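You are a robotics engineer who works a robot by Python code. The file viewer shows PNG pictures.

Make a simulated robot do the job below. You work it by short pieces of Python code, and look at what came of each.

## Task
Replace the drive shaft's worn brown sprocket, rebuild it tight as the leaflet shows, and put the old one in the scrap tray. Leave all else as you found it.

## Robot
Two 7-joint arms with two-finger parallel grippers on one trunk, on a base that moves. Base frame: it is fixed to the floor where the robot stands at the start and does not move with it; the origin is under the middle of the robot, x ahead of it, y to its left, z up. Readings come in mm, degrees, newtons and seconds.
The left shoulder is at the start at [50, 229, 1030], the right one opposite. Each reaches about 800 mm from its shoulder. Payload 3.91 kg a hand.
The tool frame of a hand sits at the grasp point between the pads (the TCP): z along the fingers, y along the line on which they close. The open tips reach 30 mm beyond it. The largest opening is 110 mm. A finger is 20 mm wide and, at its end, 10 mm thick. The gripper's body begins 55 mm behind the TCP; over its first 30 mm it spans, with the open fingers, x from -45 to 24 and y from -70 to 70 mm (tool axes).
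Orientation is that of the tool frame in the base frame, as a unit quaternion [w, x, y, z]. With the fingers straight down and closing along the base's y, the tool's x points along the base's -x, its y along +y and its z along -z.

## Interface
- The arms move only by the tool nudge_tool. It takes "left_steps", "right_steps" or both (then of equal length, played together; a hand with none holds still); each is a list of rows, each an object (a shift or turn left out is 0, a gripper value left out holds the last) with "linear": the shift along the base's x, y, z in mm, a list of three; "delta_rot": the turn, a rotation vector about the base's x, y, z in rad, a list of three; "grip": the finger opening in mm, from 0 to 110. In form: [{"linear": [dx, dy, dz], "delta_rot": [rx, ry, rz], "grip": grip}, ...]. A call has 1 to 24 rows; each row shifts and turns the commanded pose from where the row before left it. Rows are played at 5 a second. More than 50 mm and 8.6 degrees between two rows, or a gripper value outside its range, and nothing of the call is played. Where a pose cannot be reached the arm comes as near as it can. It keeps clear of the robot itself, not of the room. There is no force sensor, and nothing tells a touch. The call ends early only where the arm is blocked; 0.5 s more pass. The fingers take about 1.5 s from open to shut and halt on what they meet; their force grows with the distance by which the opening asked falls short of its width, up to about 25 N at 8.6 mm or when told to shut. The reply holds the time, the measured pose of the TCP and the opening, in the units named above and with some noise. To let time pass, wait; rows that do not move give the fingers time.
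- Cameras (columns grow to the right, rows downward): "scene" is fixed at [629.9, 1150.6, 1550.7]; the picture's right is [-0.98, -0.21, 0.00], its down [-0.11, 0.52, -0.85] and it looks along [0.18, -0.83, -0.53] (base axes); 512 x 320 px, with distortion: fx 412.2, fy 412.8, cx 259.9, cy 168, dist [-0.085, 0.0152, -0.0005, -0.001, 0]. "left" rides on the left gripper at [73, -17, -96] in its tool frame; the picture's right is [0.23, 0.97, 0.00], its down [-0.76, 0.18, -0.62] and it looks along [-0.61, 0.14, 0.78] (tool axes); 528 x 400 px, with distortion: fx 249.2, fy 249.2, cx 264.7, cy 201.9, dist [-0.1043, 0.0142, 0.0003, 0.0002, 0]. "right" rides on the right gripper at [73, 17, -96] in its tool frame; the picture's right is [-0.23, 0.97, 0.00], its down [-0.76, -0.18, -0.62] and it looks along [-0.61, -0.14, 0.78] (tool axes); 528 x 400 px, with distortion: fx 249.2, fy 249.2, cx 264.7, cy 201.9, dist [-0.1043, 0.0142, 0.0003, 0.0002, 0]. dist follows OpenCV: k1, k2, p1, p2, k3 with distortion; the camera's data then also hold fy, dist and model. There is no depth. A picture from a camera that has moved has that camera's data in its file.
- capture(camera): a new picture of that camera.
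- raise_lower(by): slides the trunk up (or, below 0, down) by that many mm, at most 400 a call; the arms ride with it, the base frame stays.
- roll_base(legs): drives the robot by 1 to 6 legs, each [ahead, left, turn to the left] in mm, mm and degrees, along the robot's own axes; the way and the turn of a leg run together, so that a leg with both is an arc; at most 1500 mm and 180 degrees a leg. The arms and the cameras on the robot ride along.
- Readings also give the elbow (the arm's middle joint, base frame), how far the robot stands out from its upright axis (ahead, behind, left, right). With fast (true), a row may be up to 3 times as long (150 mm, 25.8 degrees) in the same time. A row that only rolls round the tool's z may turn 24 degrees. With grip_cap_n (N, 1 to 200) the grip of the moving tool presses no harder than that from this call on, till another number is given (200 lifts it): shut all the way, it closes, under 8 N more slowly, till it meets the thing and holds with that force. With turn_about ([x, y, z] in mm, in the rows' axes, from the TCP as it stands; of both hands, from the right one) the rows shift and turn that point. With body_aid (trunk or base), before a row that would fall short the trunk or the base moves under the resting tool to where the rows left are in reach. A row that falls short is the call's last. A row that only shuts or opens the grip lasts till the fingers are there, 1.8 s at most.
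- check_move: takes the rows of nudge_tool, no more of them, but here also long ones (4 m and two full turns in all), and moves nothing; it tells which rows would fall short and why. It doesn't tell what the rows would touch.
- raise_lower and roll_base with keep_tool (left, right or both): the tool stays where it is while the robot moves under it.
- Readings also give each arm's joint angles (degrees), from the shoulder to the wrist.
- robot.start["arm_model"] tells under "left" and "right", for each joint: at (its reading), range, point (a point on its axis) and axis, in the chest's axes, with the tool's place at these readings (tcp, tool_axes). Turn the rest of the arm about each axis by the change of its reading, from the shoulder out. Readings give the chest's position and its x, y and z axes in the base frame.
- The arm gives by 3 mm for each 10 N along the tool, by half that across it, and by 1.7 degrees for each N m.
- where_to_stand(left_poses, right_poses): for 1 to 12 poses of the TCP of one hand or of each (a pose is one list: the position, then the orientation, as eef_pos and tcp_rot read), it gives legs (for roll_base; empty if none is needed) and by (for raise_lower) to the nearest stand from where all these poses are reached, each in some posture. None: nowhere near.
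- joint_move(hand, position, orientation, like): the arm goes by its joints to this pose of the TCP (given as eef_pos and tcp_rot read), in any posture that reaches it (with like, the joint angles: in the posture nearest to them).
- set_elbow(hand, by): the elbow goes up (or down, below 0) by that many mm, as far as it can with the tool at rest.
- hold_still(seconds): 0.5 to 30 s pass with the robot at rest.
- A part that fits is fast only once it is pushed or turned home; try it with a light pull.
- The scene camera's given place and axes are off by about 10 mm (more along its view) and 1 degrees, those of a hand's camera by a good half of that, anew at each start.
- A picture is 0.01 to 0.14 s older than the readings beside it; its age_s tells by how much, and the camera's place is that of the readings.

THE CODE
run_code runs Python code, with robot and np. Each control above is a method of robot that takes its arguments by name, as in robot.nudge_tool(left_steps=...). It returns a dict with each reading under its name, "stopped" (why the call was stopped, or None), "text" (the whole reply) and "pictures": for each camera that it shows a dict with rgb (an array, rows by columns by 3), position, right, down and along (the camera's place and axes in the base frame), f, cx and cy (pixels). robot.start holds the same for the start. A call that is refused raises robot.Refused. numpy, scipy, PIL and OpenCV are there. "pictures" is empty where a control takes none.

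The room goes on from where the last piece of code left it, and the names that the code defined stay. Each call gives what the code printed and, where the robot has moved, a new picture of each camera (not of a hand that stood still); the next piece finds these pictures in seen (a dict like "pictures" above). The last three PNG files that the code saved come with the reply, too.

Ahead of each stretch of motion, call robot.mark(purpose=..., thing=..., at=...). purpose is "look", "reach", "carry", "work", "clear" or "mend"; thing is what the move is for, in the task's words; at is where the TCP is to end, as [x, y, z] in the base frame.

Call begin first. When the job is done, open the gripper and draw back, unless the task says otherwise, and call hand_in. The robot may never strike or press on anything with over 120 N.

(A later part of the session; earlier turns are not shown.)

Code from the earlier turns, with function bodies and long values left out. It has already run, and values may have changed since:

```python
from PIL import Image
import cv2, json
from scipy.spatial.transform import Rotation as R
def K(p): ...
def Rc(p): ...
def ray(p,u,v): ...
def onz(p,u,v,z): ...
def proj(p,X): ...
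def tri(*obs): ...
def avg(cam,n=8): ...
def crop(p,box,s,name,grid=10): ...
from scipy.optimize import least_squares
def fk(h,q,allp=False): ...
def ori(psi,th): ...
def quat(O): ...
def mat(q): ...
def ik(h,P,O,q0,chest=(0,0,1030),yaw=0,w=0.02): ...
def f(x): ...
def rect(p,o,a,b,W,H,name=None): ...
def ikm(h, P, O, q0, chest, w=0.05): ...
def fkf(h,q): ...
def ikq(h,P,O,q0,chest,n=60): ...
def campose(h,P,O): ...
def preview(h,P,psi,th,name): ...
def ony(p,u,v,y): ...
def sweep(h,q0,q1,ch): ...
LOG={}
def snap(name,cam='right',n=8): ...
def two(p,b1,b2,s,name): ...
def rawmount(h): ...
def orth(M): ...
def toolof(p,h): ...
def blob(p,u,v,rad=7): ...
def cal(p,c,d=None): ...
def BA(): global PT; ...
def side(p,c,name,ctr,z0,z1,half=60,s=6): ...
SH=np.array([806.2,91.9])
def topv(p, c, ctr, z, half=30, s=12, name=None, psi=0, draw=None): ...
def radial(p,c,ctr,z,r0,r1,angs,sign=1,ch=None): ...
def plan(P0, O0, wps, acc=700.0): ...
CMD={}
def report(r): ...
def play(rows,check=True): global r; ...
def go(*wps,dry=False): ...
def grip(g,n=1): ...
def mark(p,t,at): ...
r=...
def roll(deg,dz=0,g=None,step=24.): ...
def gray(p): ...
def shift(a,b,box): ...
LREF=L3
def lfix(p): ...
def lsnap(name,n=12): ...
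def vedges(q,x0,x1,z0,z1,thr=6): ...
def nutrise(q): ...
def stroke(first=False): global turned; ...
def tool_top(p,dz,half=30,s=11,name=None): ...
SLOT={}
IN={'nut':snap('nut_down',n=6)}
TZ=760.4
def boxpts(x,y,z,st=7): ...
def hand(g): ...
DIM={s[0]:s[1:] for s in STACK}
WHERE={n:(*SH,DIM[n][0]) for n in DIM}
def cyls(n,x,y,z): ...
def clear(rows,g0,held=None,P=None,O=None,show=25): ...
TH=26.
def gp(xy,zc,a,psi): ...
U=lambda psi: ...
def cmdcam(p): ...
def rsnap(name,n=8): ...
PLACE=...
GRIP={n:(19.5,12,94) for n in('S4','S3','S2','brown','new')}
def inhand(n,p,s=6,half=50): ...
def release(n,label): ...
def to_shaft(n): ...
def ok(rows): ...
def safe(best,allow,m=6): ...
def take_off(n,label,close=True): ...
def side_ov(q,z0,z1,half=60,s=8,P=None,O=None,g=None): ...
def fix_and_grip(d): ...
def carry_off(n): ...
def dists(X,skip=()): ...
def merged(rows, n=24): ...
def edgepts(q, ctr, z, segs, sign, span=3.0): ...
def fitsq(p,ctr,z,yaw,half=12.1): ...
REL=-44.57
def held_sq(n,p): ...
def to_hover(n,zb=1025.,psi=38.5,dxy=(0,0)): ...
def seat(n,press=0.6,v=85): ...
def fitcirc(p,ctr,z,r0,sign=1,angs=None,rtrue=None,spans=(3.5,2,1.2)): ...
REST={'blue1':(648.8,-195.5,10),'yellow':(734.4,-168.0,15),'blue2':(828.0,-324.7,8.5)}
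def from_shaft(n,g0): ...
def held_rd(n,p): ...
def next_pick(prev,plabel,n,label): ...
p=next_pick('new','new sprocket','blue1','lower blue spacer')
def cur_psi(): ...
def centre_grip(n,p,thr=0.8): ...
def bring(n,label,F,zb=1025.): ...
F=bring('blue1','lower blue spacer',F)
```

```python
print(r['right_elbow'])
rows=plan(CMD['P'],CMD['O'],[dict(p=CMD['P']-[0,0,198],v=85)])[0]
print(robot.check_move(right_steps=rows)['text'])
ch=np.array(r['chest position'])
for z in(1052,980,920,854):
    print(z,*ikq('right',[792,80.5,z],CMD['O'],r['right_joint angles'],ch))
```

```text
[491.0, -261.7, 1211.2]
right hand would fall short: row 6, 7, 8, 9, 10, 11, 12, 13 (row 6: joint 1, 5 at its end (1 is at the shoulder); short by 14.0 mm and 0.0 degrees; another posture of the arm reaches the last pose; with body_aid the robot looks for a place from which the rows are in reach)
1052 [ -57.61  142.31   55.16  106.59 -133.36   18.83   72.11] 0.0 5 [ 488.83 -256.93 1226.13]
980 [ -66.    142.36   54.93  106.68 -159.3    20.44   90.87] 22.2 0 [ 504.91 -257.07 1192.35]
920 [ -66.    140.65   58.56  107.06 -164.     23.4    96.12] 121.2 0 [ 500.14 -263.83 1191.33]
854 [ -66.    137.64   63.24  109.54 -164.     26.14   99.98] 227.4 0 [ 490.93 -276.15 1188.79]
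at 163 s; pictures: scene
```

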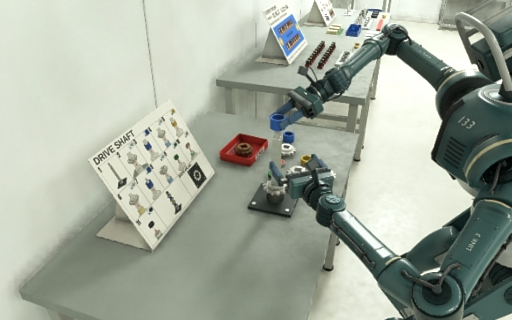

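```python
P=CMD['P']+[0,0,45]
qa,*_=ikq('right',P,CMD['O'],r['right_joint angles'],ch,n=8);print(qa,_)
for seed in([90,45,-80,105,-120,42,37],[110,42,-110,105,-130,25,60],[72,38,-58,105,-126,52,27]):
    qb,*_=ikq('right',P,CMD['O'],seed,ch,n=8);print(qb,_);sweep('right',qa,qb,ch)
```

```text
[ -51.31  143.03   55.02  104.87 -114.35   18.52   57.71] [np.float64(0.0), 4, array([ 475.29, -253.71, 1251.05])]
[  93.43   42.96  -79.31  104.85 -115.8    44.64   34.86] [np.float64(0.0), 39, array([ 506.6 , -277.3 , 1117.14])]
0.0 [ 792.2    80.47 1097.77] wrist [ 658.55  -25.84 1181.06] elbow [ 475.29 -253.71 1251.05] z [ 0.7   0.56 -0.44]
0.12 [ 814.26  -93.79 1154.98] wrist [ 645.2  -145.51 1224.57] elbow [ 395.76 -308.   1266.82] z [ 0.89  0.27 -0.37]
0.25 [ 788.36 -240.74 1176.83] wrist [ 607.7  -249.09 1235.07] elbow [ 324.76 -350.65 1241.  ] z [ 0.95  0.04 -0.31]
0.38 [ 756.64 -328.84 1149.7 ] wrist [ 575.97 -316.76 1207.25] elbow [ 282.63 -378.7  1184.44] z [ 0.95 -0.06 -0.3 ]
0.5 [ 752.75 -341.61 1097.27] wrist [ 573.6  -335.89 1160.29] elbow [ 281.01 -390.21 1117.33] z [ 0.94 -0.03 -0.33]
0.62 [ 778.66 -281.66 1057.56] wrist [ 602.17 -304.12 1124.24] elbow [ 318.99 -384.54 1063.03] z [ 0.93  0.12 -0.35]
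0.75 [ 808.73 -169.43 1052.58] wrist [ 641.54 -229.78 1119.68] elbow [ 383.49 -362.42 1040.77] z [ 0.88  0.32 -0.35]
0.88 [ 815.01  -37.12 1074.47] wrist [ 665.04 -129.88 1145.21] elbow [ 453.48 -325.73 1059.83] z [ 0.79  0.49 -0.37]
1.0 [ 792.2    80.47 1097.77] wrist [ 658.55  -25.84 1181.06] elbow [ 506.6  -277.3  1117.14] z [ 0.7   0.56 -0.44]
[ 121.25   40.29 -114.97  104.84 -112.55   24.85   50.28] [np.float64(0.0), 32, array([ 483.53, -267.11, 1220.58])]
0.0 [ 792.2    80.47 1097.77] wrist [ 658.55  -25.84 1181.06] elbow [ 475.29 -253.71 1251.05] z [ 0.7   0.56 -0.44]
0.12 [ 812.26 -110.2  1159.48] wrist [ 641.69 -160.13 1226.66] elbow [ 385.   -310.04 1271.88] z [ 0.9   0.26 -0.35]
0.25 [ 778.92 -264.17 1177.17] wrist [ 596.68 -273.17 1230.16] elbow [ 307.21 -353.77 1241.08] z [ 0.96  0.05 -0.28]
0.38 [ 749.59 -340.26 1138.45] wrist [ 566.13 -336.71 1187.73] elbow [ 268.99 -381.29 1176.36] z [ 0.97 -0.02 -0.26]
0.5 [ 759.73 -323.21 1083.48] wrist [ 576.72 -337.26 1132.58] elbow [ 281.81 -390.57 1108.23] z [ 0.96  0.07 -0.26]
0.62 [ 794.52 -228.55 1057.51] wrist [ 617.71 -280.39 1103.87] elbow [ 336.83 -381.5  1067.98] z [ 0.93  0.27 -0.24]
0.75 [ 815.3   -96.82 1067.49] wrist [ 655.67 -188.66 1114.22] elbow [ 408.77 -355.8  1075.4 ] z [ 0.84  0.48 -0.25]
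0.88 [ 806.83   20.81 1086.52] wrist [ 667.71  -93.76 1146.67] elbow [ 466.26 -316.48 1131.75] z [ 0.73  0.6  -0.32]
1.0 [ 792.2    80.47 1097.77] wrist [ 658.55  -25.84 1181.06] elbow [ 483.53 -267.11 1220.58] z [ 0.7   0.56 -0.44]
[  76.54   37.79  -57.16  104.85 -120.88   57.22   26.16] [np.float64(0.0), 39, array([ 517.8 , -257.08, 1050.2 ])]
0.0 [ 792.2    80.47 1097.77] wrist [ 658.55  -25.84 1181.06] elbow [ 475.29 -253.71 1251.05] z [ 0.7   0.56 -0.44]
0.12 [ 815.3   -89.56 1153.03] wrist [ 646.41 -141.5  1222.9 ] elbow [ 400.19 -309.88 1260.68] z [ 0.89  0.27 -0.37]
0.25 [ 792.13 -234.39 1173.62] wrist [ 611.95 -241.52 1233.51] elbow [ 332.8  -353.22 1232.33] z [ 0.95  0.04 -0.32]
0.38 [ 760.31 -325.72 1147.58] wrist [ 581.16 -309.14 1208.65] elbow [ 291.09 -380.71 1174.88] z [ 0.94 -0.09 -0.32]
0.5 [ 751.69 -347.36 1094.5 ] wrist [ 575.42 -332.79 1163.9 ] elbow [ 286.2  -390.4  1105.27] z [ 0.93 -0.08 -0.37]
0.62 [ 772.83 -298.59 1049.18] wrist [ 599.14 -308.45 1125.55] elbow [ 319.18 -381.62 1043.84] z [ 0.91  0.05 -0.4 ]
0.75 [ 804.14 -193.69 1037.55] wrist [ 637.31 -240.45 1115.53] elbow [ 380.67 -355.01 1008.68] z [ 0.88  0.25 -0.41]
0.88 [ 816.32  -57.65 1060.9 ] wrist [ 664.24 -140.64 1138.91] elbow [ 453.54 -312.51 1010.57] z [ 0.8   0.44 -0.41]
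1.0 [ 792.2    80.47 1097.77] wrist [ 658.55  -25.84 1181.06] elbow [ 517.8  -257.08 1050.2 ] z [ 0.7   0.56 -0.44]
at 163 s; pictures: none, as the robot has not moved
```

```python
for cz in(950,930):
  for z in(1052,950,854): print(cz,z,*ikq('right',[792,80.5,z],CMD['O'],r['right_joint angles'],np.array([ch[0],ch[1],cz])))
mark('carry','lower blue spacer',gp(SH,826.5+19,20,38.5)[0])
r=robot.raise_lower(by=-165,keep_tool='both');print(r['text']);report(r)
p=rsnap('x',8);Lh=lsnap('Lh',10);F=held_rd('blue1',p)
print(shift(LREF,LOG['Lh'],(10,30,160,125)),shift(LREF,LOG['Lh'],(168,232,205,252)))
Image.fromarray(np.hstack([inhand('blue1',p,s=10,half=30),topv(p,'right',SH,1042.7,half=30,s=10,psi=38.5,draw=[5.3])])).save('a.png')
Image.fromarray(side_ov(Lh,1000,1065,half=50,s=10)).save('b.png')
print(robot.check_move(right_steps=plan(CMD['P'],CMD['O'],[dict(p=CMD['P']-[0,0,199],v=85)])[0])['text'])
```

```text
950 1052 [-46.48 143.11  65.08  96.43 -81.56  29.44  28.36] 0.0 4 [ 460.62 -251.93 1122.04]
950 950 [ -52.17  142.47   56.47  104.84 -113.4    19.51   56.05] 0.0 5 [ 476.1  -255.98 1098.19]
950 854 [ -65.68  141.63   56.52  106.94 -149.75   20.33   82.66] 0.0 0 [ 502.56 -259.71 1044.17]
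930 1052 [-45.75 143.65  66.89  94.03 -77.72  31.96  25.01] 0.0 3 [ 459.29 -249.26 1106.13]
930 950 [ -50.65  142.4    57.89  103.69 -105.24   20.81   48.98] 0.0 5 [ 471.79 -256.1  1083.95]
930 854 [ -62.21  141.9    55.79  106.98 -143.62   19.63   79.04] 0.0 4 [ 497.19 -258.62 1038.44]
t: 166.1
left_eef_pos: [729.9, 236.0, 989.4]
left_tcp_rot: [0.35, 0.607, -0.337, 0.628]
left_finger_gap: 110.2
left_joint angles: [99.2, 58.7, -92.3, 113.9, 165.1, -3.1, 111.7]
left_elbow: [442.4, 633.9, 965.8]
right_eef_pos: [791.8, 81.5, 1053.1]
right_tcp_rot: [-0.172, 0.802, 0.278, 0.5]
right_finger_gap: 44.7
right_joint angles: [-43.0, 144.9, 62.3, 94.5, -75.6, 29.1, 25.3]
right_elbow: [454.3, -244.1, 1124.1]
trunk travel left (down, up): [-155.0, 348.0]
robot x, y, heading: [214.1, 151.6, -0.2]
stands out: [620.0, 295.0, 546.0, 465.0]
chest position: [216.0, 148.3, 935.3]
chest axes: [[1.0, 0.0, -0.0001], [0.0, 1.0, 0.0], [0.0001, 0.0, 1.0]]
t 166.1 stop None pos [ 791.8   81.5 1053.1] err [-0.4   1.03  0.33] rot err [-0.19  0.05 -0.34] gap 44.7 q [-43.0, 144.9, 62.3, 94.5, -75.6, 29.1, 25.3] chest z 935.3
in hand: s 0.04 t 0.15 top dz -0.6 rms 0.05
([-0.11999999731779099, 0.6399999856948853], 0.996) ([0.3499999940395355, 0.6000000238418579], 0.993)
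every row is in reach
at 166 s; pictures: scene, a.png, b.png
```

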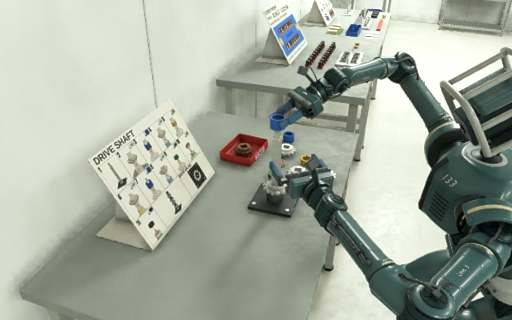

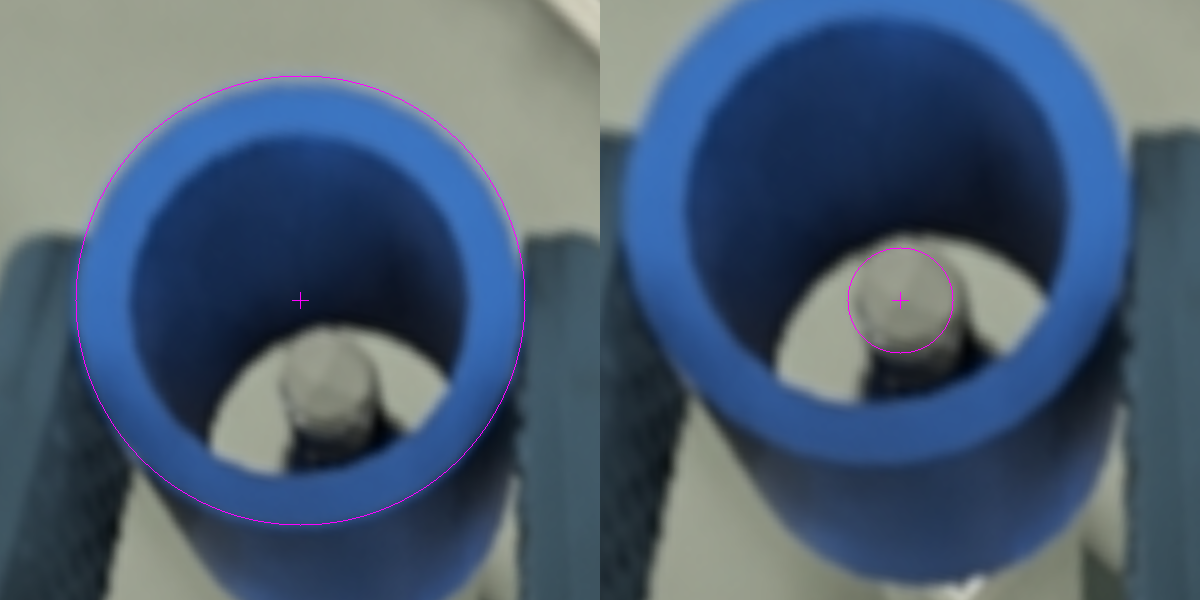

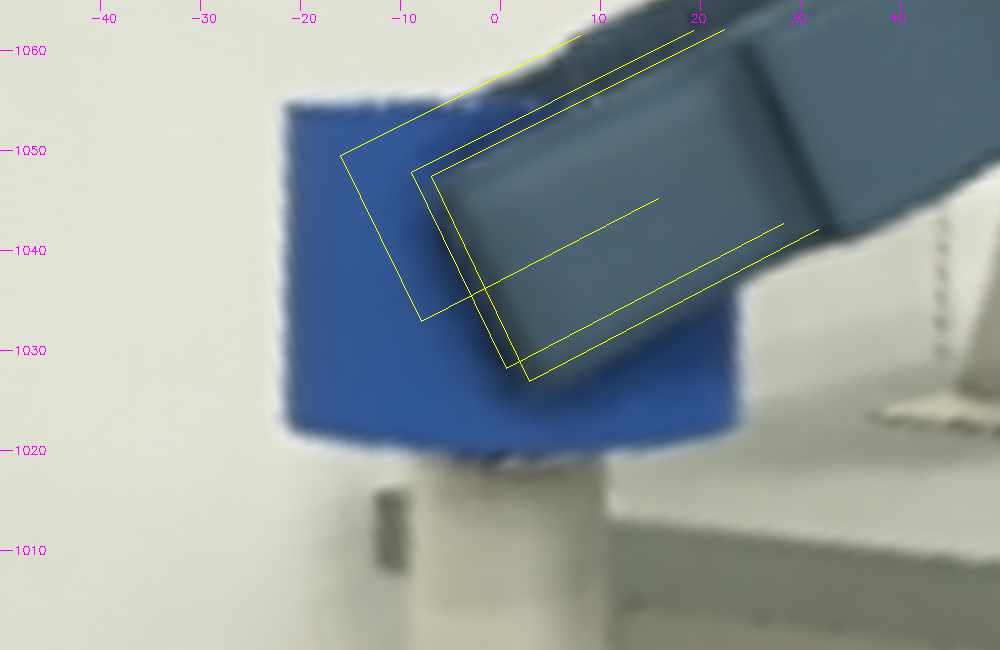

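```python
def thread(n,ds,dt,dyaw=0,press=0.3):
    hc,a,g=GRIP[n];G,_=gp(SH,DIM[n][0]+hc,a,38.5);P=CMD['P']+ds*U(38.5)+dt*U(128.5);T=P.copy();T[2]=G[2]-press
    O=R.from_euler('z',dyaw,degrees=True).as_matrix()@CMD['O']
    wps=[dict(p=P+[0,0,-24],o=O,v=70),dict(p=P+[0,0,-45],v=35)]
    if P[2]-45>T[2]+14: wps.append(dict(p=T+[0,0,8],v=85 if DIM[n][2]>30 else 100))
    wps.append(dict(p=T,v=30))
    rows,_,_=plan(CMD['P'],CMD['O'],wps);ok(rows);play(rows)
    p=rsnap('x',6);Lh=lsnap('Lh',8);z=DIM[n][0]
    Image.fromarray(np.hstack([inhand(n,p),cv2.resize(side_ov(Lh,z-45,z+55,half=50,s=6),(600,600))])).save('a.png')
    print('left edges now',vedges(Lh,-19,-15,z-25,z+40,12),'\nat the start ',vedges(LREF,-19,-15,z-25,z+40,12))
thread('blue1',0.4,-0.3)
```

```text
t 169.6 stop None pos [791.5  81.6 857.9] err [-1.2   1.12  3.93] rot err [0.04 0.   0.23] gap 44.7 q [-66.0, 140.3, 60.5, 106.7, -139.4, 21.3, 71.7] chest z 933.1
left edges now [(865.3, 14), (864.2, -13), (810.2, 32), (805.3, -13), (803.8, -12)] 
at the start  [(865.3, -12), (864.2, -14), (860.7, 12), (854.3, 21), (843.1, -64), (839.3, 12), (812.8, -12)]
at 170 s; pictures: scene, right, a.png
```

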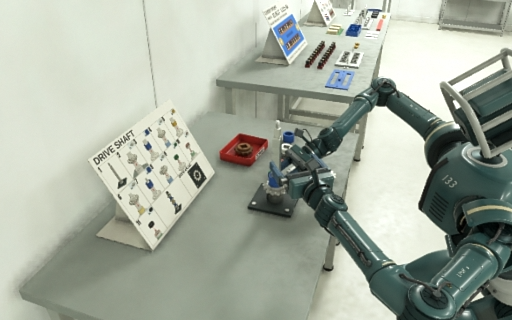

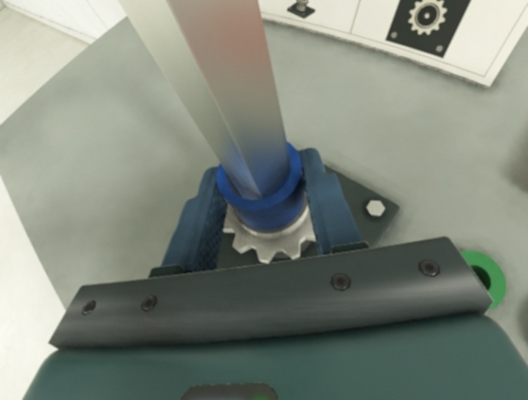

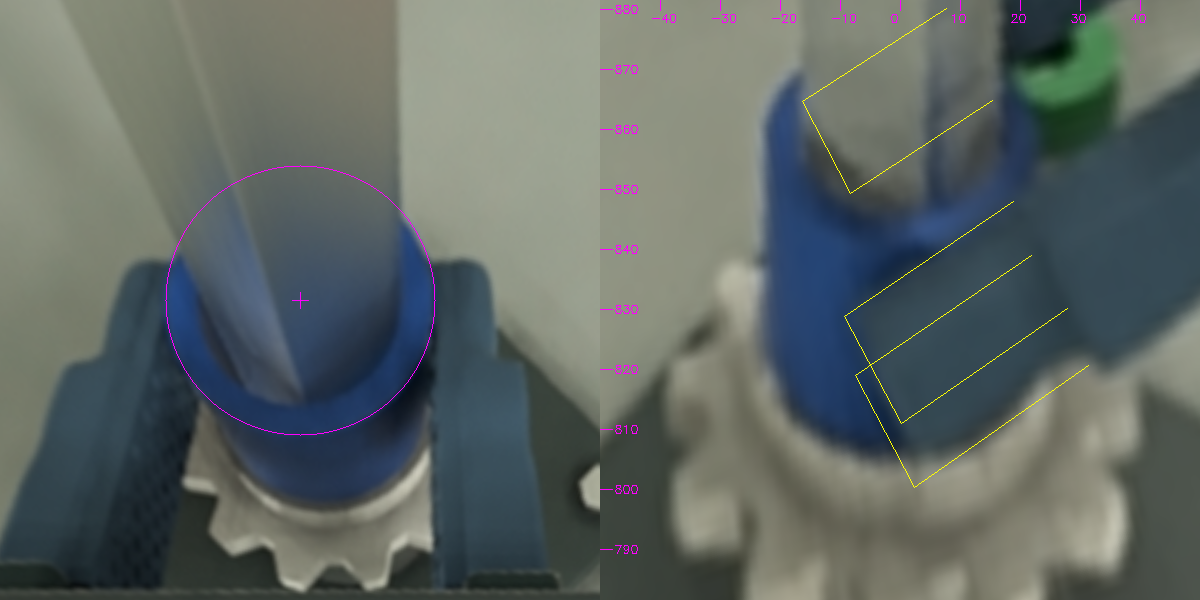

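```python
WHERE['blue1']=(*SH,826.5);ch=np.array(r['chest position'])
back=CMD['P']-80*U(38.5)+[0,0,35]
print(robot.check_move(right_steps=plan(CMD['P'],CMD['O'],[dict(p=back,v=150)])[0])['text'])
qa,*_=ikq('right',back,CMD['O'],r['right_joint angles'],ch,n=8);print(qa,_)
x,y,psi=REST['S2'];T,OT=gp((x,y),TZ+19.5,12,psi);A=T+[0,0,75]-12*U(psi)
for seed in([100,70,-100,130,-140,40,50],[120,60,-120,130,-140,40,70],[60,75,-60,130,-140,40,30],[20,70,-20,130,-140,40,30]):
    qb,*_=ikq('right',A,OT,seed,ch,n=8);print(qb,_)
    print(np.array([fkf('right',qa*(1-t)+qb*t)[0]+ch for t in np.linspace(0,1,7)]).round().tolist())
```

```text
every row is in reach
[ -52.57  127.64   53.63  121.55 -132.03   22.53   66.11] [np.float64(0.0), 13, array([ 433.68, -317.32, 1046.42])]
[ 103.77   89.91 -101.19  139.45 -118.78   32.59   34.66] [np.float64(0.0), 5, array([ 286.31, -391.68,  934.08])]
[[730.0, 31.0, 889.0], [730.0, -85.0, 909.0], [704.0, -175.0, 918.0], [677.0, -214.0, 903.0], [662.0, -199.0, 881.0], [654.0, -147.0, 866.0], [641.0, -87.0, 860.0]]
[ 131.08   89.89 -128.51  139.44 -118.79   32.54   34.7 ] [np.float64(0.0), 5, array([ 286.29, -391.68,  934.32])]
[[730.0, 31.0, 889.0], [729.0, -103.0, 915.0], [697.0, -204.0, 924.0], [668.0, -239.0, 903.0], [658.0, -209.0, 877.0], [654.0, -145.0, 864.0], [641.0, -87.0, 860.0]]
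[  60.23   89.91  -57.63  139.45 -118.76   32.64   34.6 ] [np.float64(0.0), 5, array([ 286.32, -391.68,  933.76])]
[[730.0, 31.0, 889.0], [728.0, -58.0, 901.0], [711.0, -128.0, 906.0], [689.0, -166.0, 899.0], [670.0, -168.0, 883.0], [656.0, -138.0, 868.0], [641.0, -87.0, 860.0]]
[  16.39   89.71  -13.7   139.46 -118.66   32.85   34.4 ] [np.float64(0.0), 5, array([ 286.38, -391.68,  932.56])]
[[730.0, 31.0, 889.0], [726.0, -32.0, 894.0], [713.0, -82.0, 895.0], [695.0, -114.0, 889.0], [676.0, -125.0, 879.0], [659.0, -115.0, 868.0], [641.0, -87.0, 860.0]]
at 170 s; pictures: scene
```

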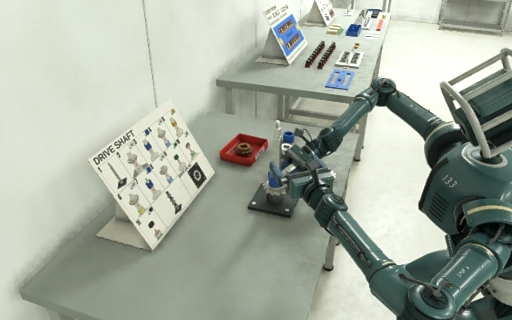

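```python
mark('clear','lower blue spacer',back);grip(60)
rows,_,_=plan(CMD['P'],CMD['O'],[dict(p=back,v=150,g=94)]);safe(clear(rows,60),('bench',));play(rows)
Lq=lsnap('Lq',8);Image.fromarray(np.hstack([side(Lq,'left',None,SH,770,890,half=45,s=6),side(LREF,'left',None,SH,770,890,half=45,s=6)])).save('a.png')
mark('reach','lowest white sprocket',T)
qb,*_=ikq('right',A,OT,[50,85,-48,139,-119,32,34],np.array(r['chest position']),n=8);print(qb)
r=robot.joint_move(hand='right',position=A.tolist(),orientation=quat(OT),like=[float(v) for v in qb]);CMD['P']=A.copy();CMD['O']=OT.copy();report(r)
p=rsnap('x',6);F=fitsq(p,REST['S2'],TZ+27.8,REST['S2'][2]+REL);print(F,REST['S2'])
rows,_,_=plan(CMD['P'],CMD['O'],[dict(p=T+[0,0,15],v=150),dict(p=T,v=70)]);clear(rows,94);print(robot.check_move(right_steps=rows)['text'])
```

```text
t 170.1 stop None pos [791.6  80.8 854.6] err [-1.1   0.32  0.63] rot err [ 0.18 -0.28  0.4 ] gap 59.9 q [-66.7, 140.2, 60.9, 106.8, -140.1, 21.5, 71.9] chest z 932.9
4 rows; clearances {'blue1': (8.7, 0), 'new': (9.5, 0), 'shaft': (14.7, 0)}
t 171.3 stop None pos [729.6  30.9 888.8] err [-0.49  0.22 -0.17] rot err [ 0.1  -0.08 -0.03] gap 93.9 q [-52.5, 127.4, 53.2, 122.0, -133.4, 22.5, 67.2] chest z 935.2
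[  49.73   90.37  -47.77  139.46 -119.06   31.91   34.62]
t 175.1 stop None pos [641.3 -87.  860.6] err [ 0.04 -0.39  0.44] rot err [-0.12 -0.05 -0.19] gap 93.9 q [41.7, 90.3, -39.6, 139.7, -119.8, 32.4, 35.5] chest z 935.1
{'c': array([661.32, -74.27]), 'yaw': np.float64(-12.61), 'half': np.float64(12.07), 'X': array([661.5, -74.1, 787.7]), 'rms': 0.09} (np.float64(660.6419575242021), np.float64(-74.62966946101386), np.float64(31.72))
5 rows; clearances {'S2': (8.0, 4), 'S3': (23.3, 4), 'bench': (2.6, 4)}
every row is in reach
at 175 s; pictures: scene, right, a.png
```

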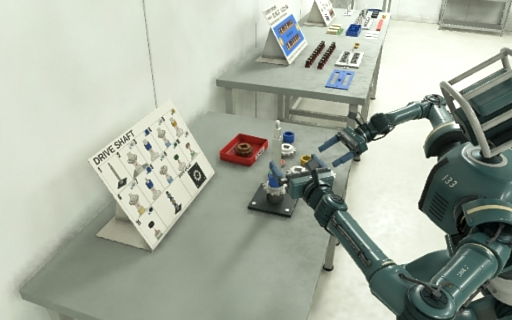

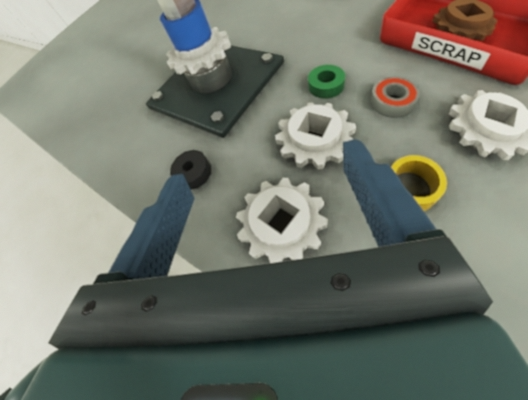

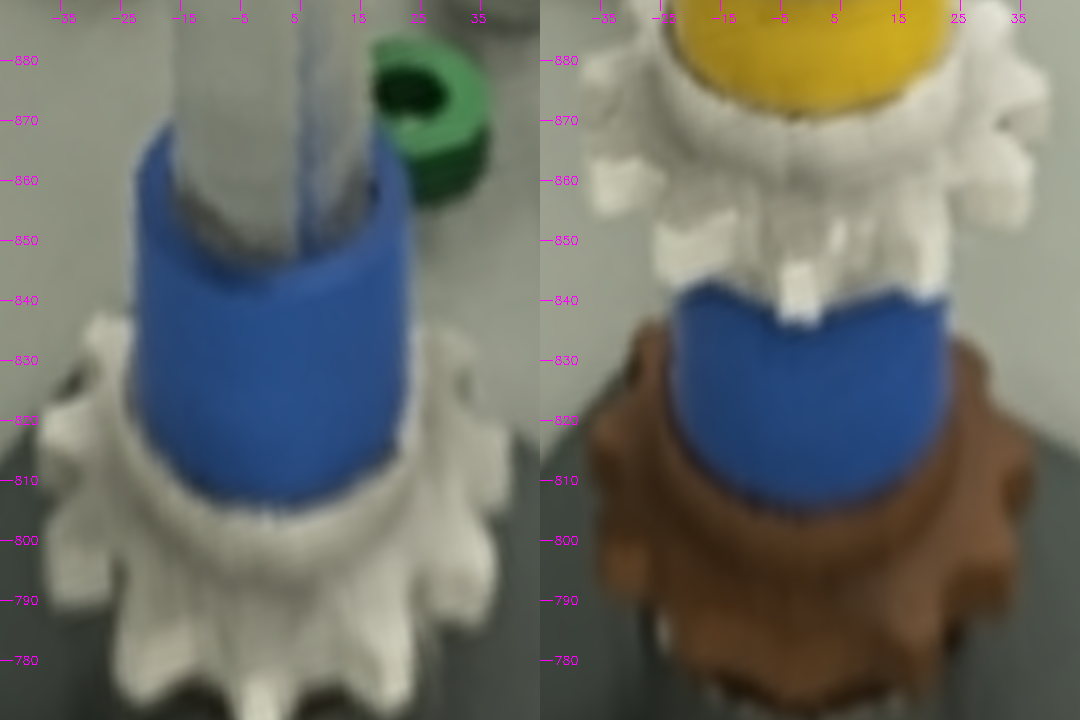

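```python
psi=F['yaw']-REL;T,OT=gp(F['X'][:2]-0.27*U(psi+90)[:2],TZ+19.5,12,psi)
rows,_,_=plan(CMD['P'],CMD['O'],[dict(p=T+[0,0,15],o=OT,v=150),dict(p=T,v=70)]);play(rows)
p=rsnap('x',6);F=centre_grip('S2',p)
def to_hover(n,zb=1025.,psi=38.5,dxy=(0,0)):
    hc,a,g=GRIP[n];H,OH=gp(SH+np.array(dxy),zb+hc,a,psi);top=H+[0,0,1043+30-zb]
    st=CMD['P'].copy();d=st-top;d[2]=0;dist=np.linalg.norm(d);mid=top+d/dist*min(dist,105)+[0,0,4]
    p0=cur_psi()
    wps=[dict(p=st+[0,0,55],v=150,r=20),dict(p=mid,o=ori(p0+(psi-p0)*.8,TH),v=245,r=48),dict(p=top,o=OH,v=245,r=22),dict(p=H,v=80)]
    rows,_,_=plan(CMD['P'],CMD['O'],wps);return rows,H
def bring(n,label,F,zb=1025.,dry=False):
    rows,H=to_hover(n,zb,38.5-F['dyaw'],(-F['s']*U(38.5)-F['t']*U(128.5))[:2])
    safe(clear(rows,r['right_finger_gap'],held=(n,WHERE[n])),('bench','load-bench','shaft'))
    k=max(1,int((zb-DIM[n][0])/45)+1);ok(merged(rows,24-k)+[{'linear':[0,0,(DIM[n][0]-zb)/k]}]*k)
    if dry: return
    mark('carry',label,gp(SH,DIM[n][0]+GRIP[n][0],GRIP[n][1],38.5)[0]);play(rows);WHERE[n]=None
    p=rsnap('x',8);Lh=lsnap('Lh',10);F=(held_sq if DIM[n][2]>30 else held_rd)(n,p);print('bore centre - shaft: s',(F['X'][:2]-SH)@U(38.5)[:2],'t',(F['X'][:2]-SH)@U(128.5)[:2])
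    Image.fromarray(np.hstack([inhand(n,p,s=10,half=30),topv(p,'right',SH,1042.7,half=30,s=10,psi=38.5,draw=[5.3])])).save('a.png')
    Image.fromarray(side_ov(Lh,1000,1065,half=50,s=10)).save('b.png');return F
F=bring('S2','lowest white sprocket',F)
```

```text
t 176.5 stop None pos [650.2 -80.4 784.2] err [-2.29 -0.36 -0.96] rot err [-0.09 -0.1  -0.  ] gap 93.9 q [38.6, 85.0, -53.0, 136.2, -144.4, 26.0, 46.5] chest z 935.3
in hand: s 0.81 t 0.24 top dz -0.1 yaw rel -0.23 rms 0.09
t 177.7 stop None pos [651.5 -80.7 785.6] err [-1.68 -1.08  0.74] rot err [-0.15 -0.12  0.32] gap 75.3 q [38.7, 84.7, -52.9, 136.0, -144.0, 26.2, 46.1] chest z 935.3
in hand: s -0.55 t 0.16 top dz 0.1 yaw rel -0.3 rms 0.07
15 rows; clearances {'S3': (22.0, 0), 'bench': (5.4, 0), 'load-S3': (15.4, 0), 'load-shaft': (14.9, 14), 'load-bench': (3.1, 0)}
t 181.2 stop None pos [ 798.7   85.8 1050.5] err [0.37 0.44 0.74] rot err [-0.02 -0.22 -0.32] gap 75.3 q [89.4, 30.0, -51.1, 93.2, -112.2, 68.6, 20.7] chest z 936.2
in hand: s -0.55 t 0.17 top dz 0.3 yaw rel -0.42 rms 0.19
bore centre - shaft: s 0.0 t 0.0
at 181 s; pictures: scene, right, a.png, b.png
```

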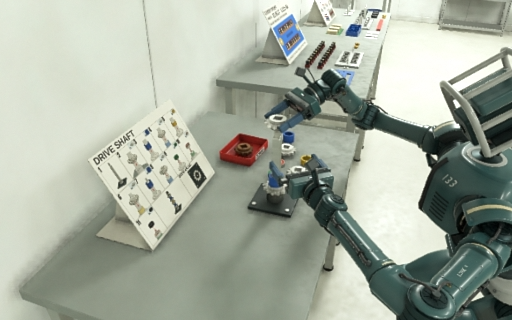

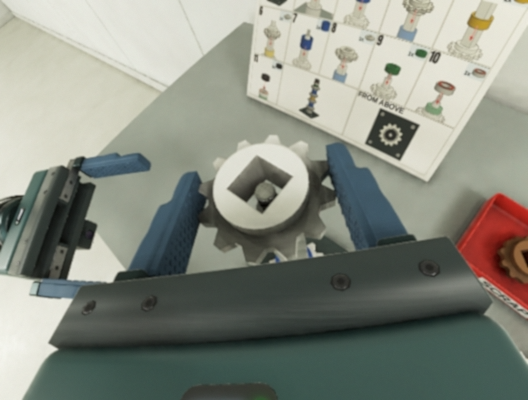

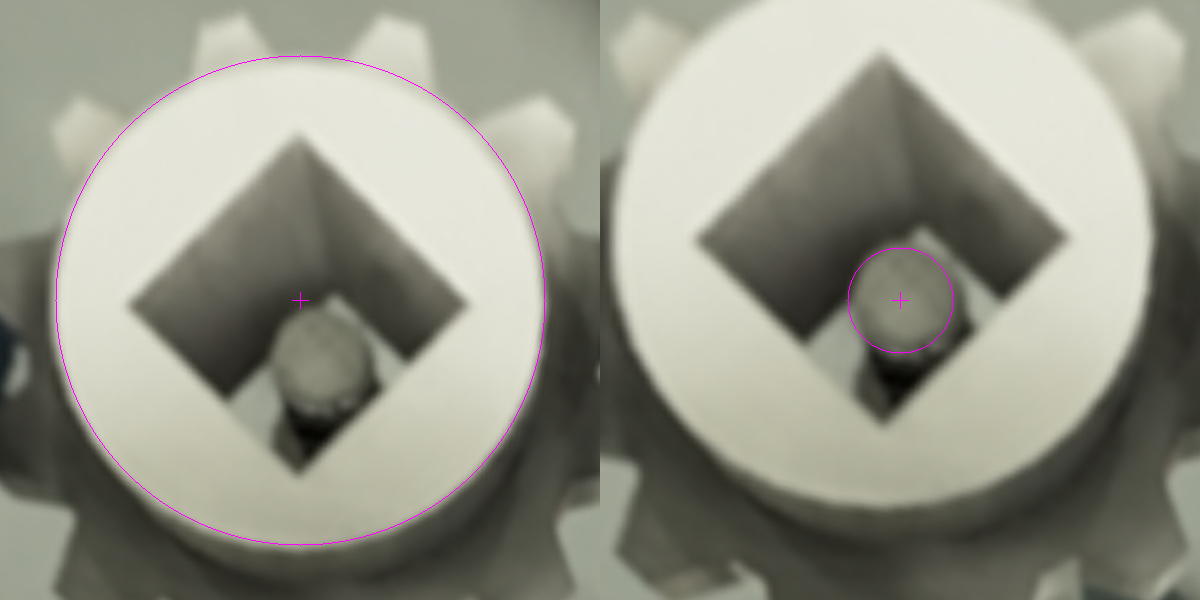

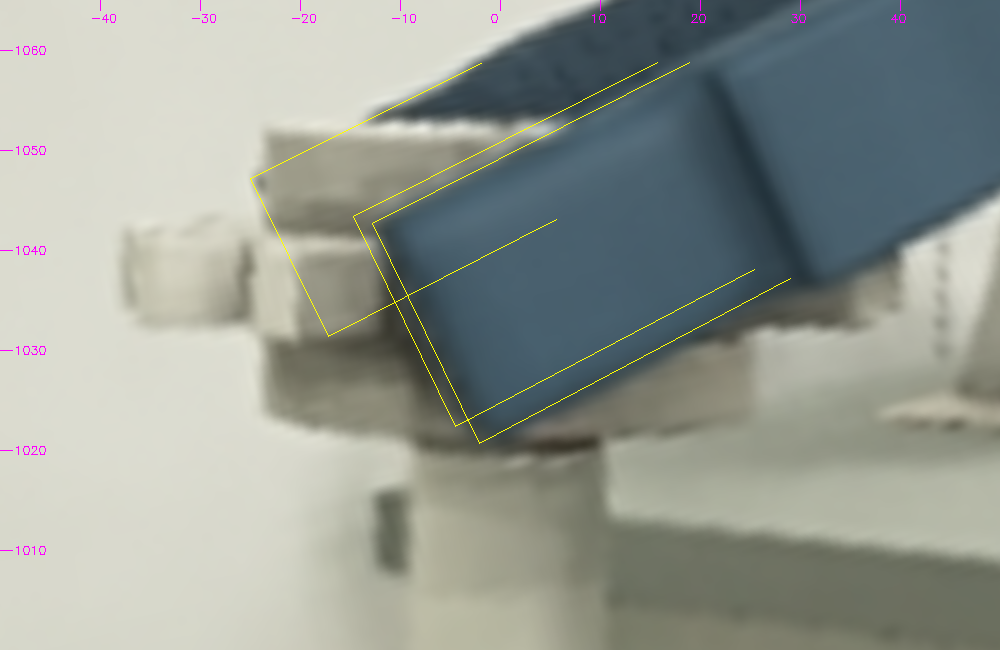

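```python
thread('S2',0.15,-0.25,0.2,press=0.5)
```

```text
t 184.5 stop None pos [798.3  84.7 884.8] err [-0.3  -0.55  2.04] rot err [-0.02 -0.12 -0.35] gap 75.1 q [68.7, 37.0, -56.7, 104.8, -126.7, 53.1, 24.9] chest z 937.8
left edges now [(897.6, 46), (875.3, 20), (872.0, -12), (867.9, -15), (851.9, -16), (843.1, -36)] 
at the start  [(897.5, -27), (896.1, -36), (877.7, -13), (874.7, 43), (869.2, -13), (868.3, -13), (866.8, -12), (860.8, 12), (854.3, 21), (843.2, -64)]
at 184 s; pictures: scene, right, a.png
```

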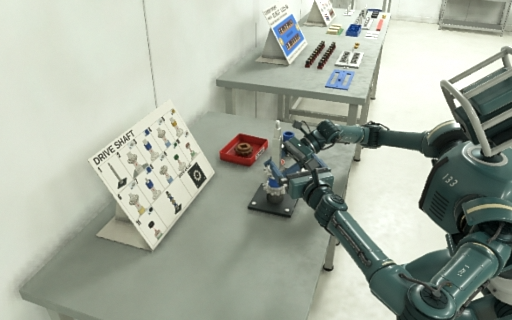

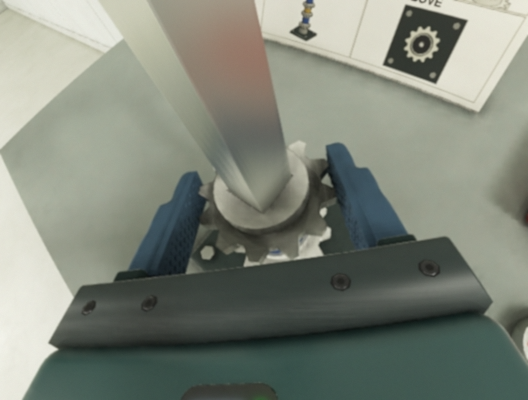

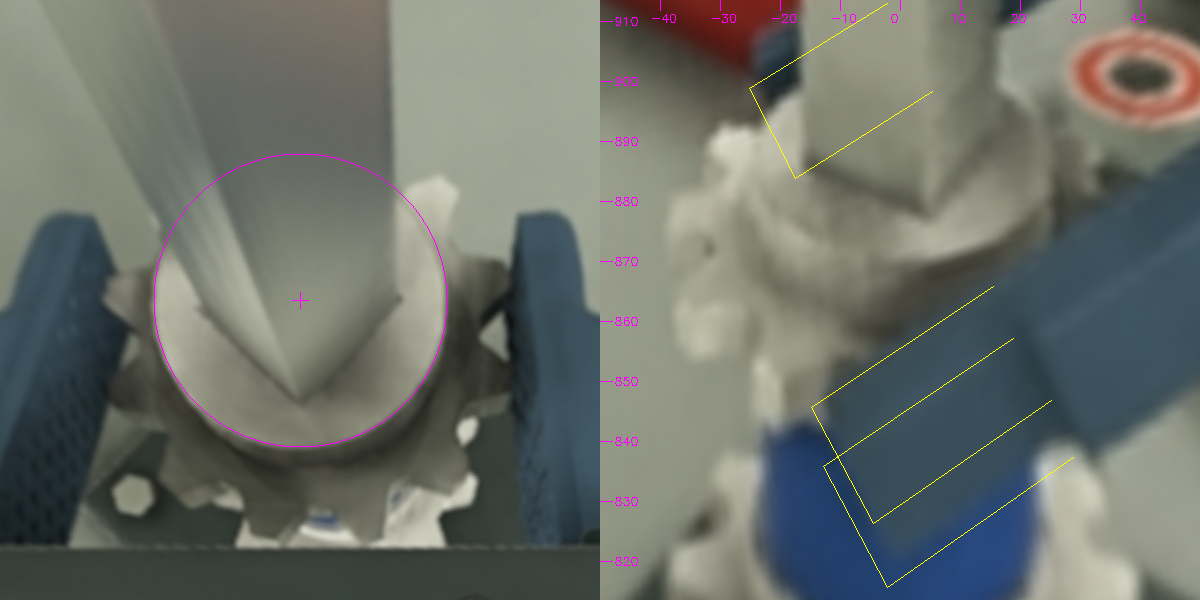

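```python
p=next_pick('S2','lowest white sprocket','yellow','yellow spacer')
F=centre_grip('yellow',p,thr=1.2)
F=bring('yellow','yellow spacer',F)
```

```text
12 rows; clearances {'blue1': (24.7, 0), 'S2': (7.7, 0), 'yellow': (7.3, 10), 'S3': (19.1, 11), 'bench': (2.6, 11)}
t 185.4 stop None pos [799.5  84.6 882.9] err [ 0.9  -0.65  0.14] rot err [ 0.01  0.2  -0.08] gap 94.0 q [68.6, 37.0, -56.8, 104.7, -126.5, 53.3, 24.8] chest z 937.7
t 188.3 stop None pos [ 716.6 -173.   785.5] err [-0.44 -0.35  0.33] rot err [ 0.21 -0.08  0.3 ] gap 60.3 q [39.1, 84.0, -50.6, 123.4, -146.8, 28.9, 53.4] chest z 936.5
in hand: s 0.38 t 1.04 top dz -1.8 rms 0.07
in hand: s 0.38 t 1.04 top dz -1.8 rms 0.07
t 189.3 stop None pos [ 718.4 -173.9  785.2] err [ 1.36 -1.25  0.03] rot err [0.15 0.07 0.14] gap 44.9 q [39.2, 84.0, -50.6, 123.3, -146.1, 29.0, 52.8] chest z 936.5
in hand: s 0.08 t 0.29 top dz -1.4 rms 0.05
15 rows; clearances {'shaft': (13.8, 14), 'bench': (5.9, 0), 'load-shaft': (12.9, 14), 'load-bench': (3.3, 0)}
t 192.8 stop None pos [ 792.9   79.8 1048.3] err [ 0.65 -0.63 -1.47] rot err [ 0.07 -0.13 -0.23] gap 44.9 q [89.7, 31.5, -51.2, 95.0, -111.7, 68.8, 21.9] chest z 933.0
in hand: s 0.16 t 0.23 top dz -1.3 rms 0.09
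bore centre - shaft: s 0.07826081568517021 t -0.06225146366370533
at 193 s; pictures: scene, right, a.png, b.png
```

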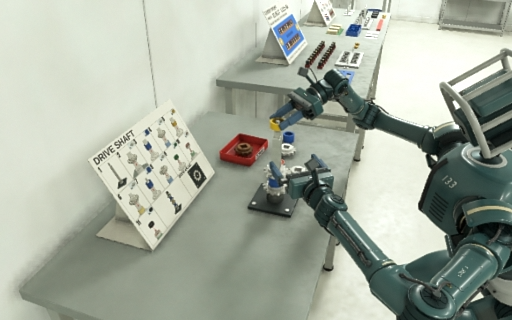

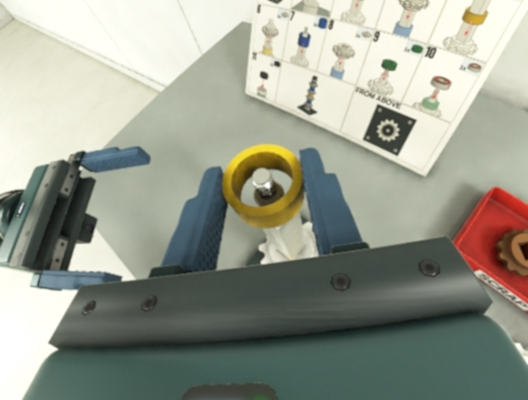

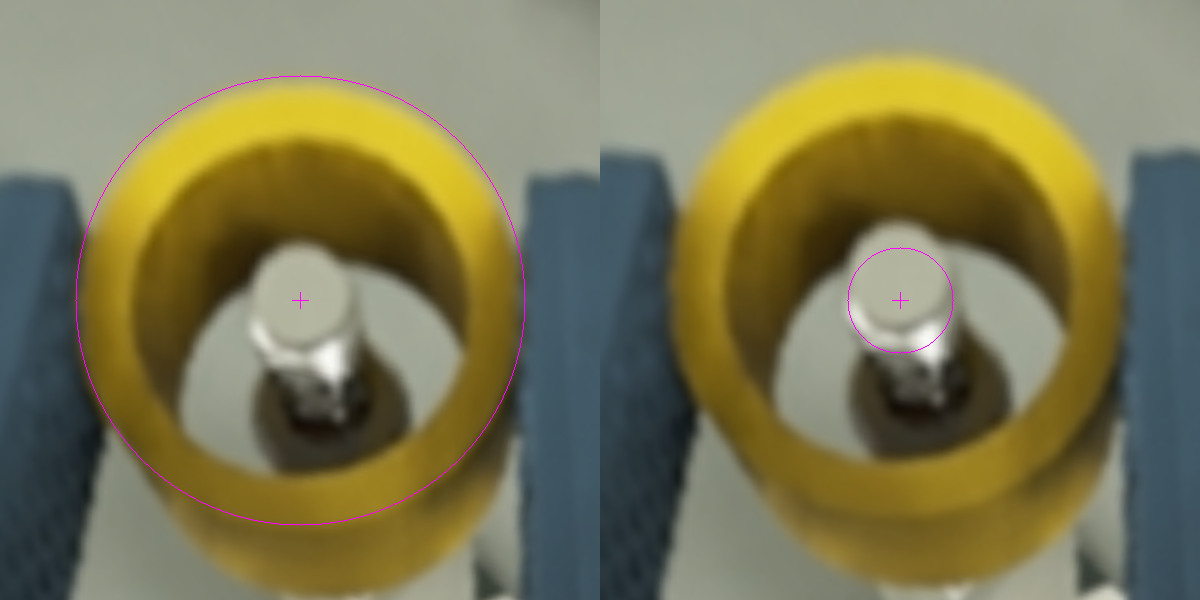

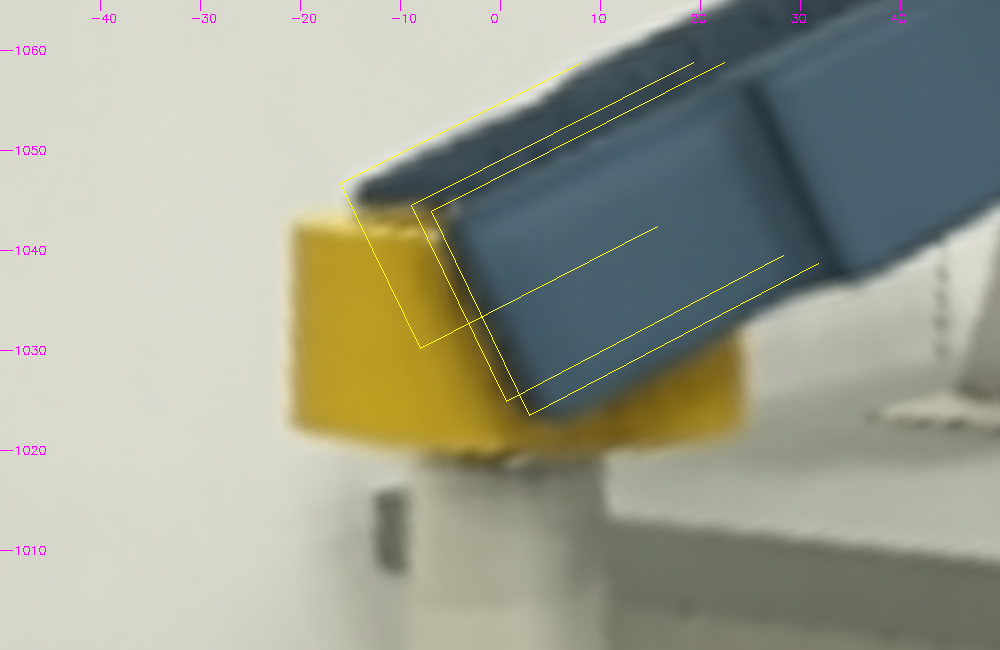

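```python
thread('yellow',1.15,0,press=-0.7)
```

```text
t 195.4 stop None pos [793.1  80.1 914. ] err [-0.05 -1.05  2.03] rot err [ 0.27 -0.39 -0.15] gap 44.9 q [72.3, 37.3, -55.3, 105.6, -124.1, 56.7, 25.7] chest z 933.1
left edges now [(925.2, 13), (924.2, -13), (916.4, 41), (910.0, -14), (908.7, -14), (898.1, 12), (875.1, 32), (868.8, -14)] 
at the start  [(925.8, 41), (924.2, 12), (920.0, -16), (914.8, 14), (908.2, 27), (897.5, -30), (877.8, -13), (874.8, 43), (869.3, -13), (868.3, -13), (866.8, -12)]
at 195 s; pictures: scene, right, a.png
```

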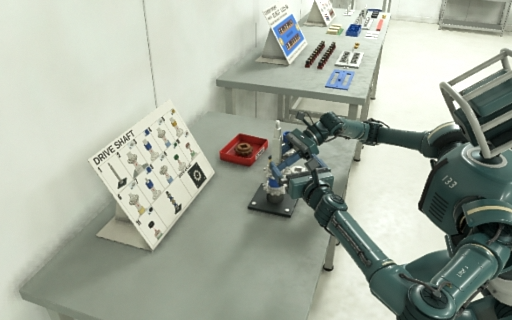

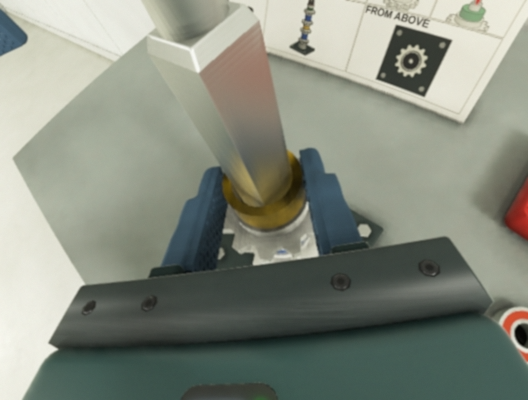

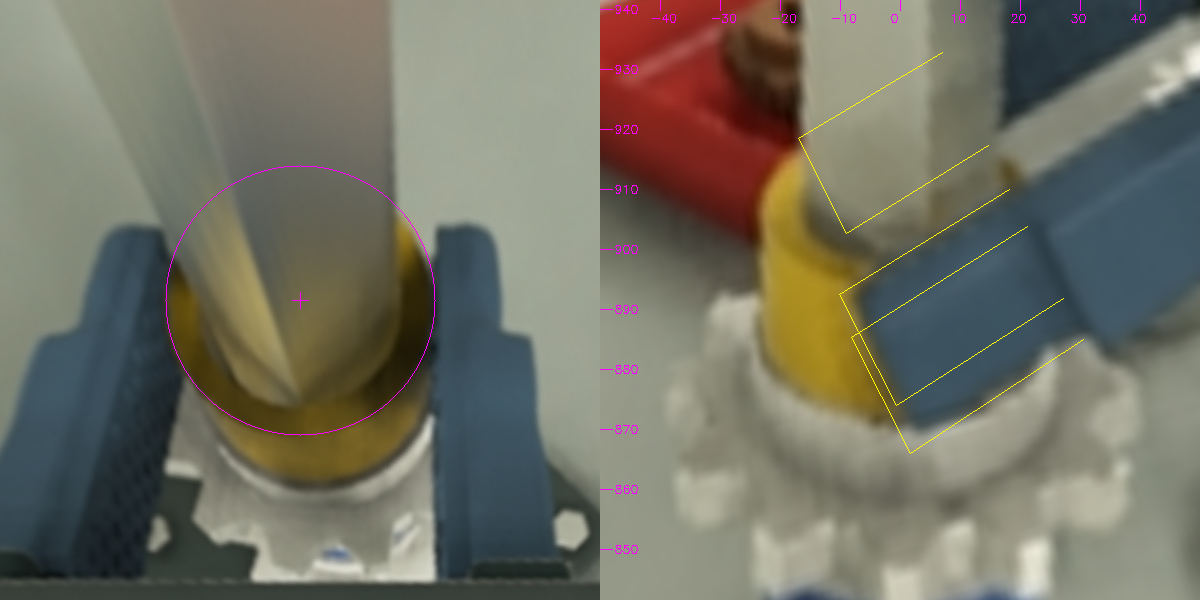

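```python
p=next_pick('yellow','yellow spacer','S3','middle white sprocket')
F=centre_grip('S3',p,thr=1.3)
F=bring('S3','middle white sprocket',F)
```

```text
10 rows; clearances {'S2': (6.7, 0), 'yellow': (7.2, 0), 'S3': (7.9, 9), 'bearing': (15.3, 9), 'shaft': (13.2, 0), 'bench': (2.6, 9)}
t 196.0 stop None pos [792.1  80.6 912.9] err [-1.05 -0.55  0.93] rot err [ 0.05  0.24 -0.15] gap 60.0 q [72.4, 37.1, -55.3, 105.5, -123.7, 57.1, 25.7] chest z 933.0
t 198.4 stop None pos [748.4 -76.2 785.5] err [0.95 0.61 0.34] rot err [ 0.3  -0.19 -0.08] gap 93.7 q [47.7, 67.6, -52.3, 110.8, -95.4, 29.2, -10.2] chest z 938.1
in hand: s 0.77 t 0.51 top dz -0.2 yaw rel -0.16 rms 0.08
in hand: s 0.77 t 0.51 top dz -0.2 yaw rel -0.16 rms 0.08
t 199.6 stop None pos [748.1 -76.4 785.8] err [0.65 0.41 0.64] rot err [-0.03 -0.22  0.01] gap 75.2 q [47.8, 67.6, -52.3, 111.0, -95.9, 29.5, -10.0] chest z 938.1
in hand: s 1.42 t 0.19 top dz -0.3 yaw rel -0.09 rms 0.07
14 rows; clearances {'bearing': (24.7, 0), 'bench': (5.9, 0), 'load-green': (24.0, 0), 'load-shaft': (14.8, 13), 'load-bench': (3.3, 0)}
t 202.8 stop None pos [ 797.5   82.5 1049.7] err [ 0.72 -1.64 -0.06] rot err [-0.06 -0.41 -0.15] gap 75.2 q [91.8, 32.1, -55.0, 93.8, -110.1, 66.0, 22.0] chest z 936.3
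in hand: s 1.28 t 0.17 top dz -0.2 yaw rel -0.49 rms 0.11
bore centre - shaft: s -0.14051227934902644 t -0.016009352021471978
at 203 s; pictures: scene, right, a.png, b.png
```

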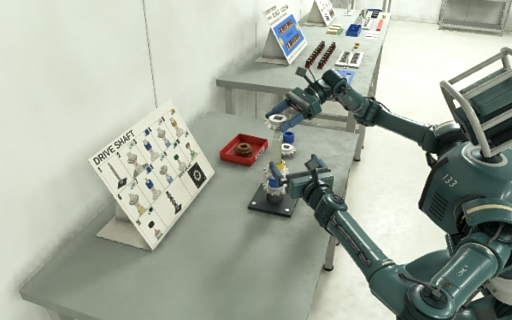

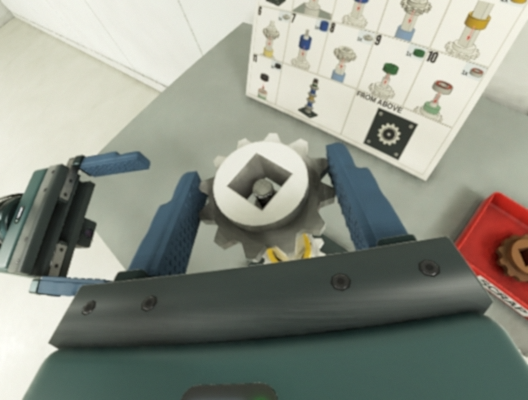

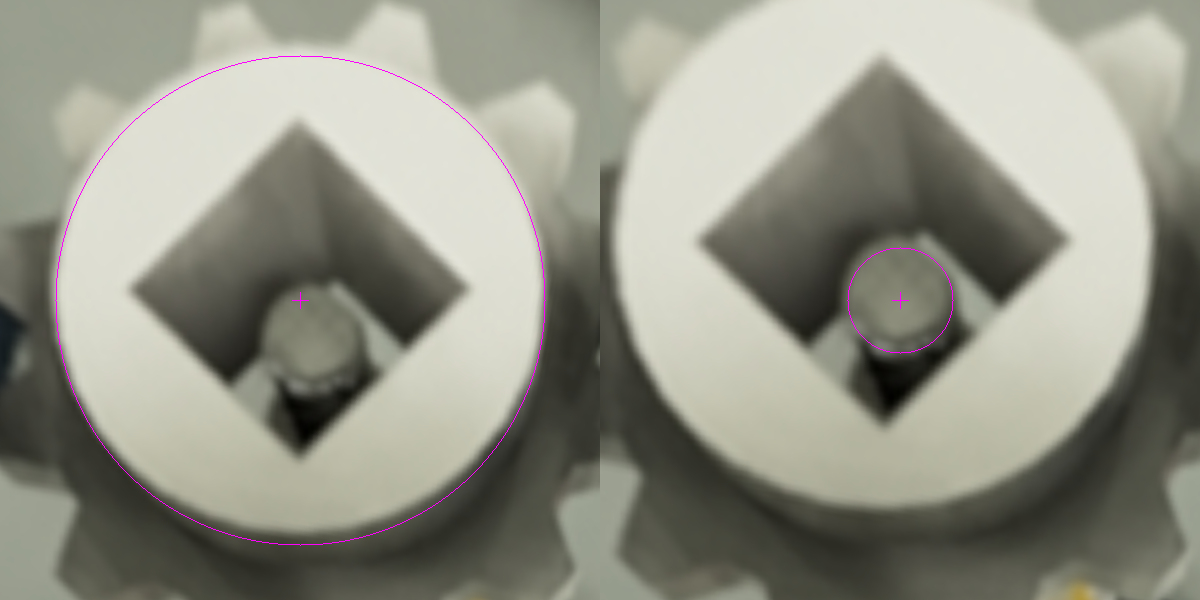

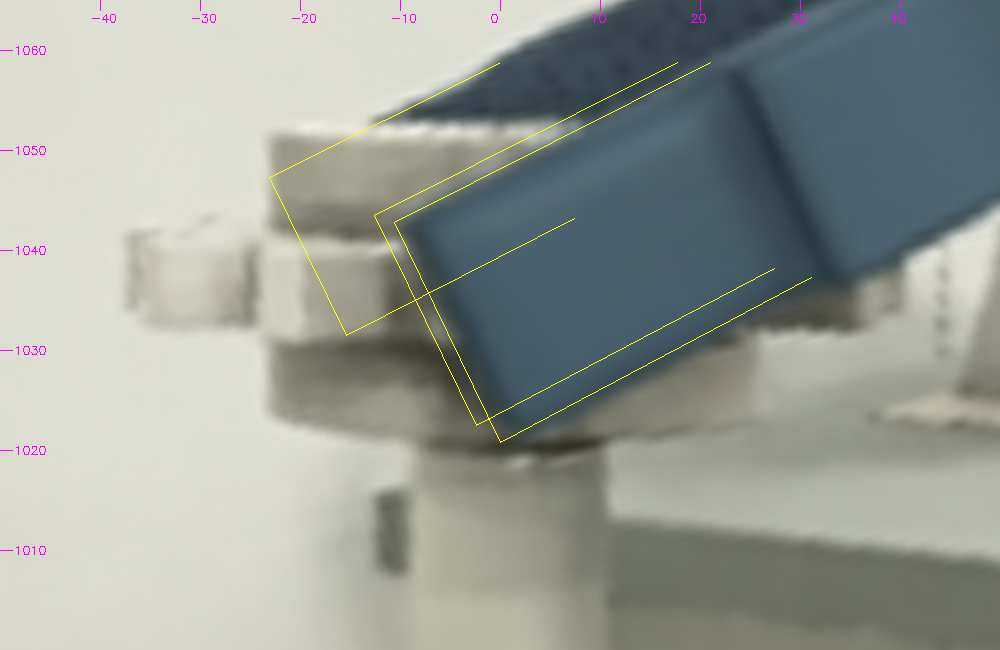

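```python
thread('S3',0.6,0.15,0.45,press=0.3)
```

```text
t 205.3 stop None pos [797.4  84.5 934. ] err [ 0.25 -0.13  2.04] rot err [-0.16 -0.07 -0.18] gap 75.0 q [77.3, 37.2, -58.4, 103.4, -120.4, 56.0, 25.4] chest z 936.3
left edges now [(945.9, 72), (929.7, 12), (923.4, -15), (915.8, 15), (909.2, -20), (899.8, -41), (897.1, 29)] 
at the start  [(946.2, 13), (945.1, -12), (926.6, 55), (920.0, -16), (914.9, 14), (908.2, 27), (897.5, -30)]
at 205 s; pictures: scene, right, a.png
```

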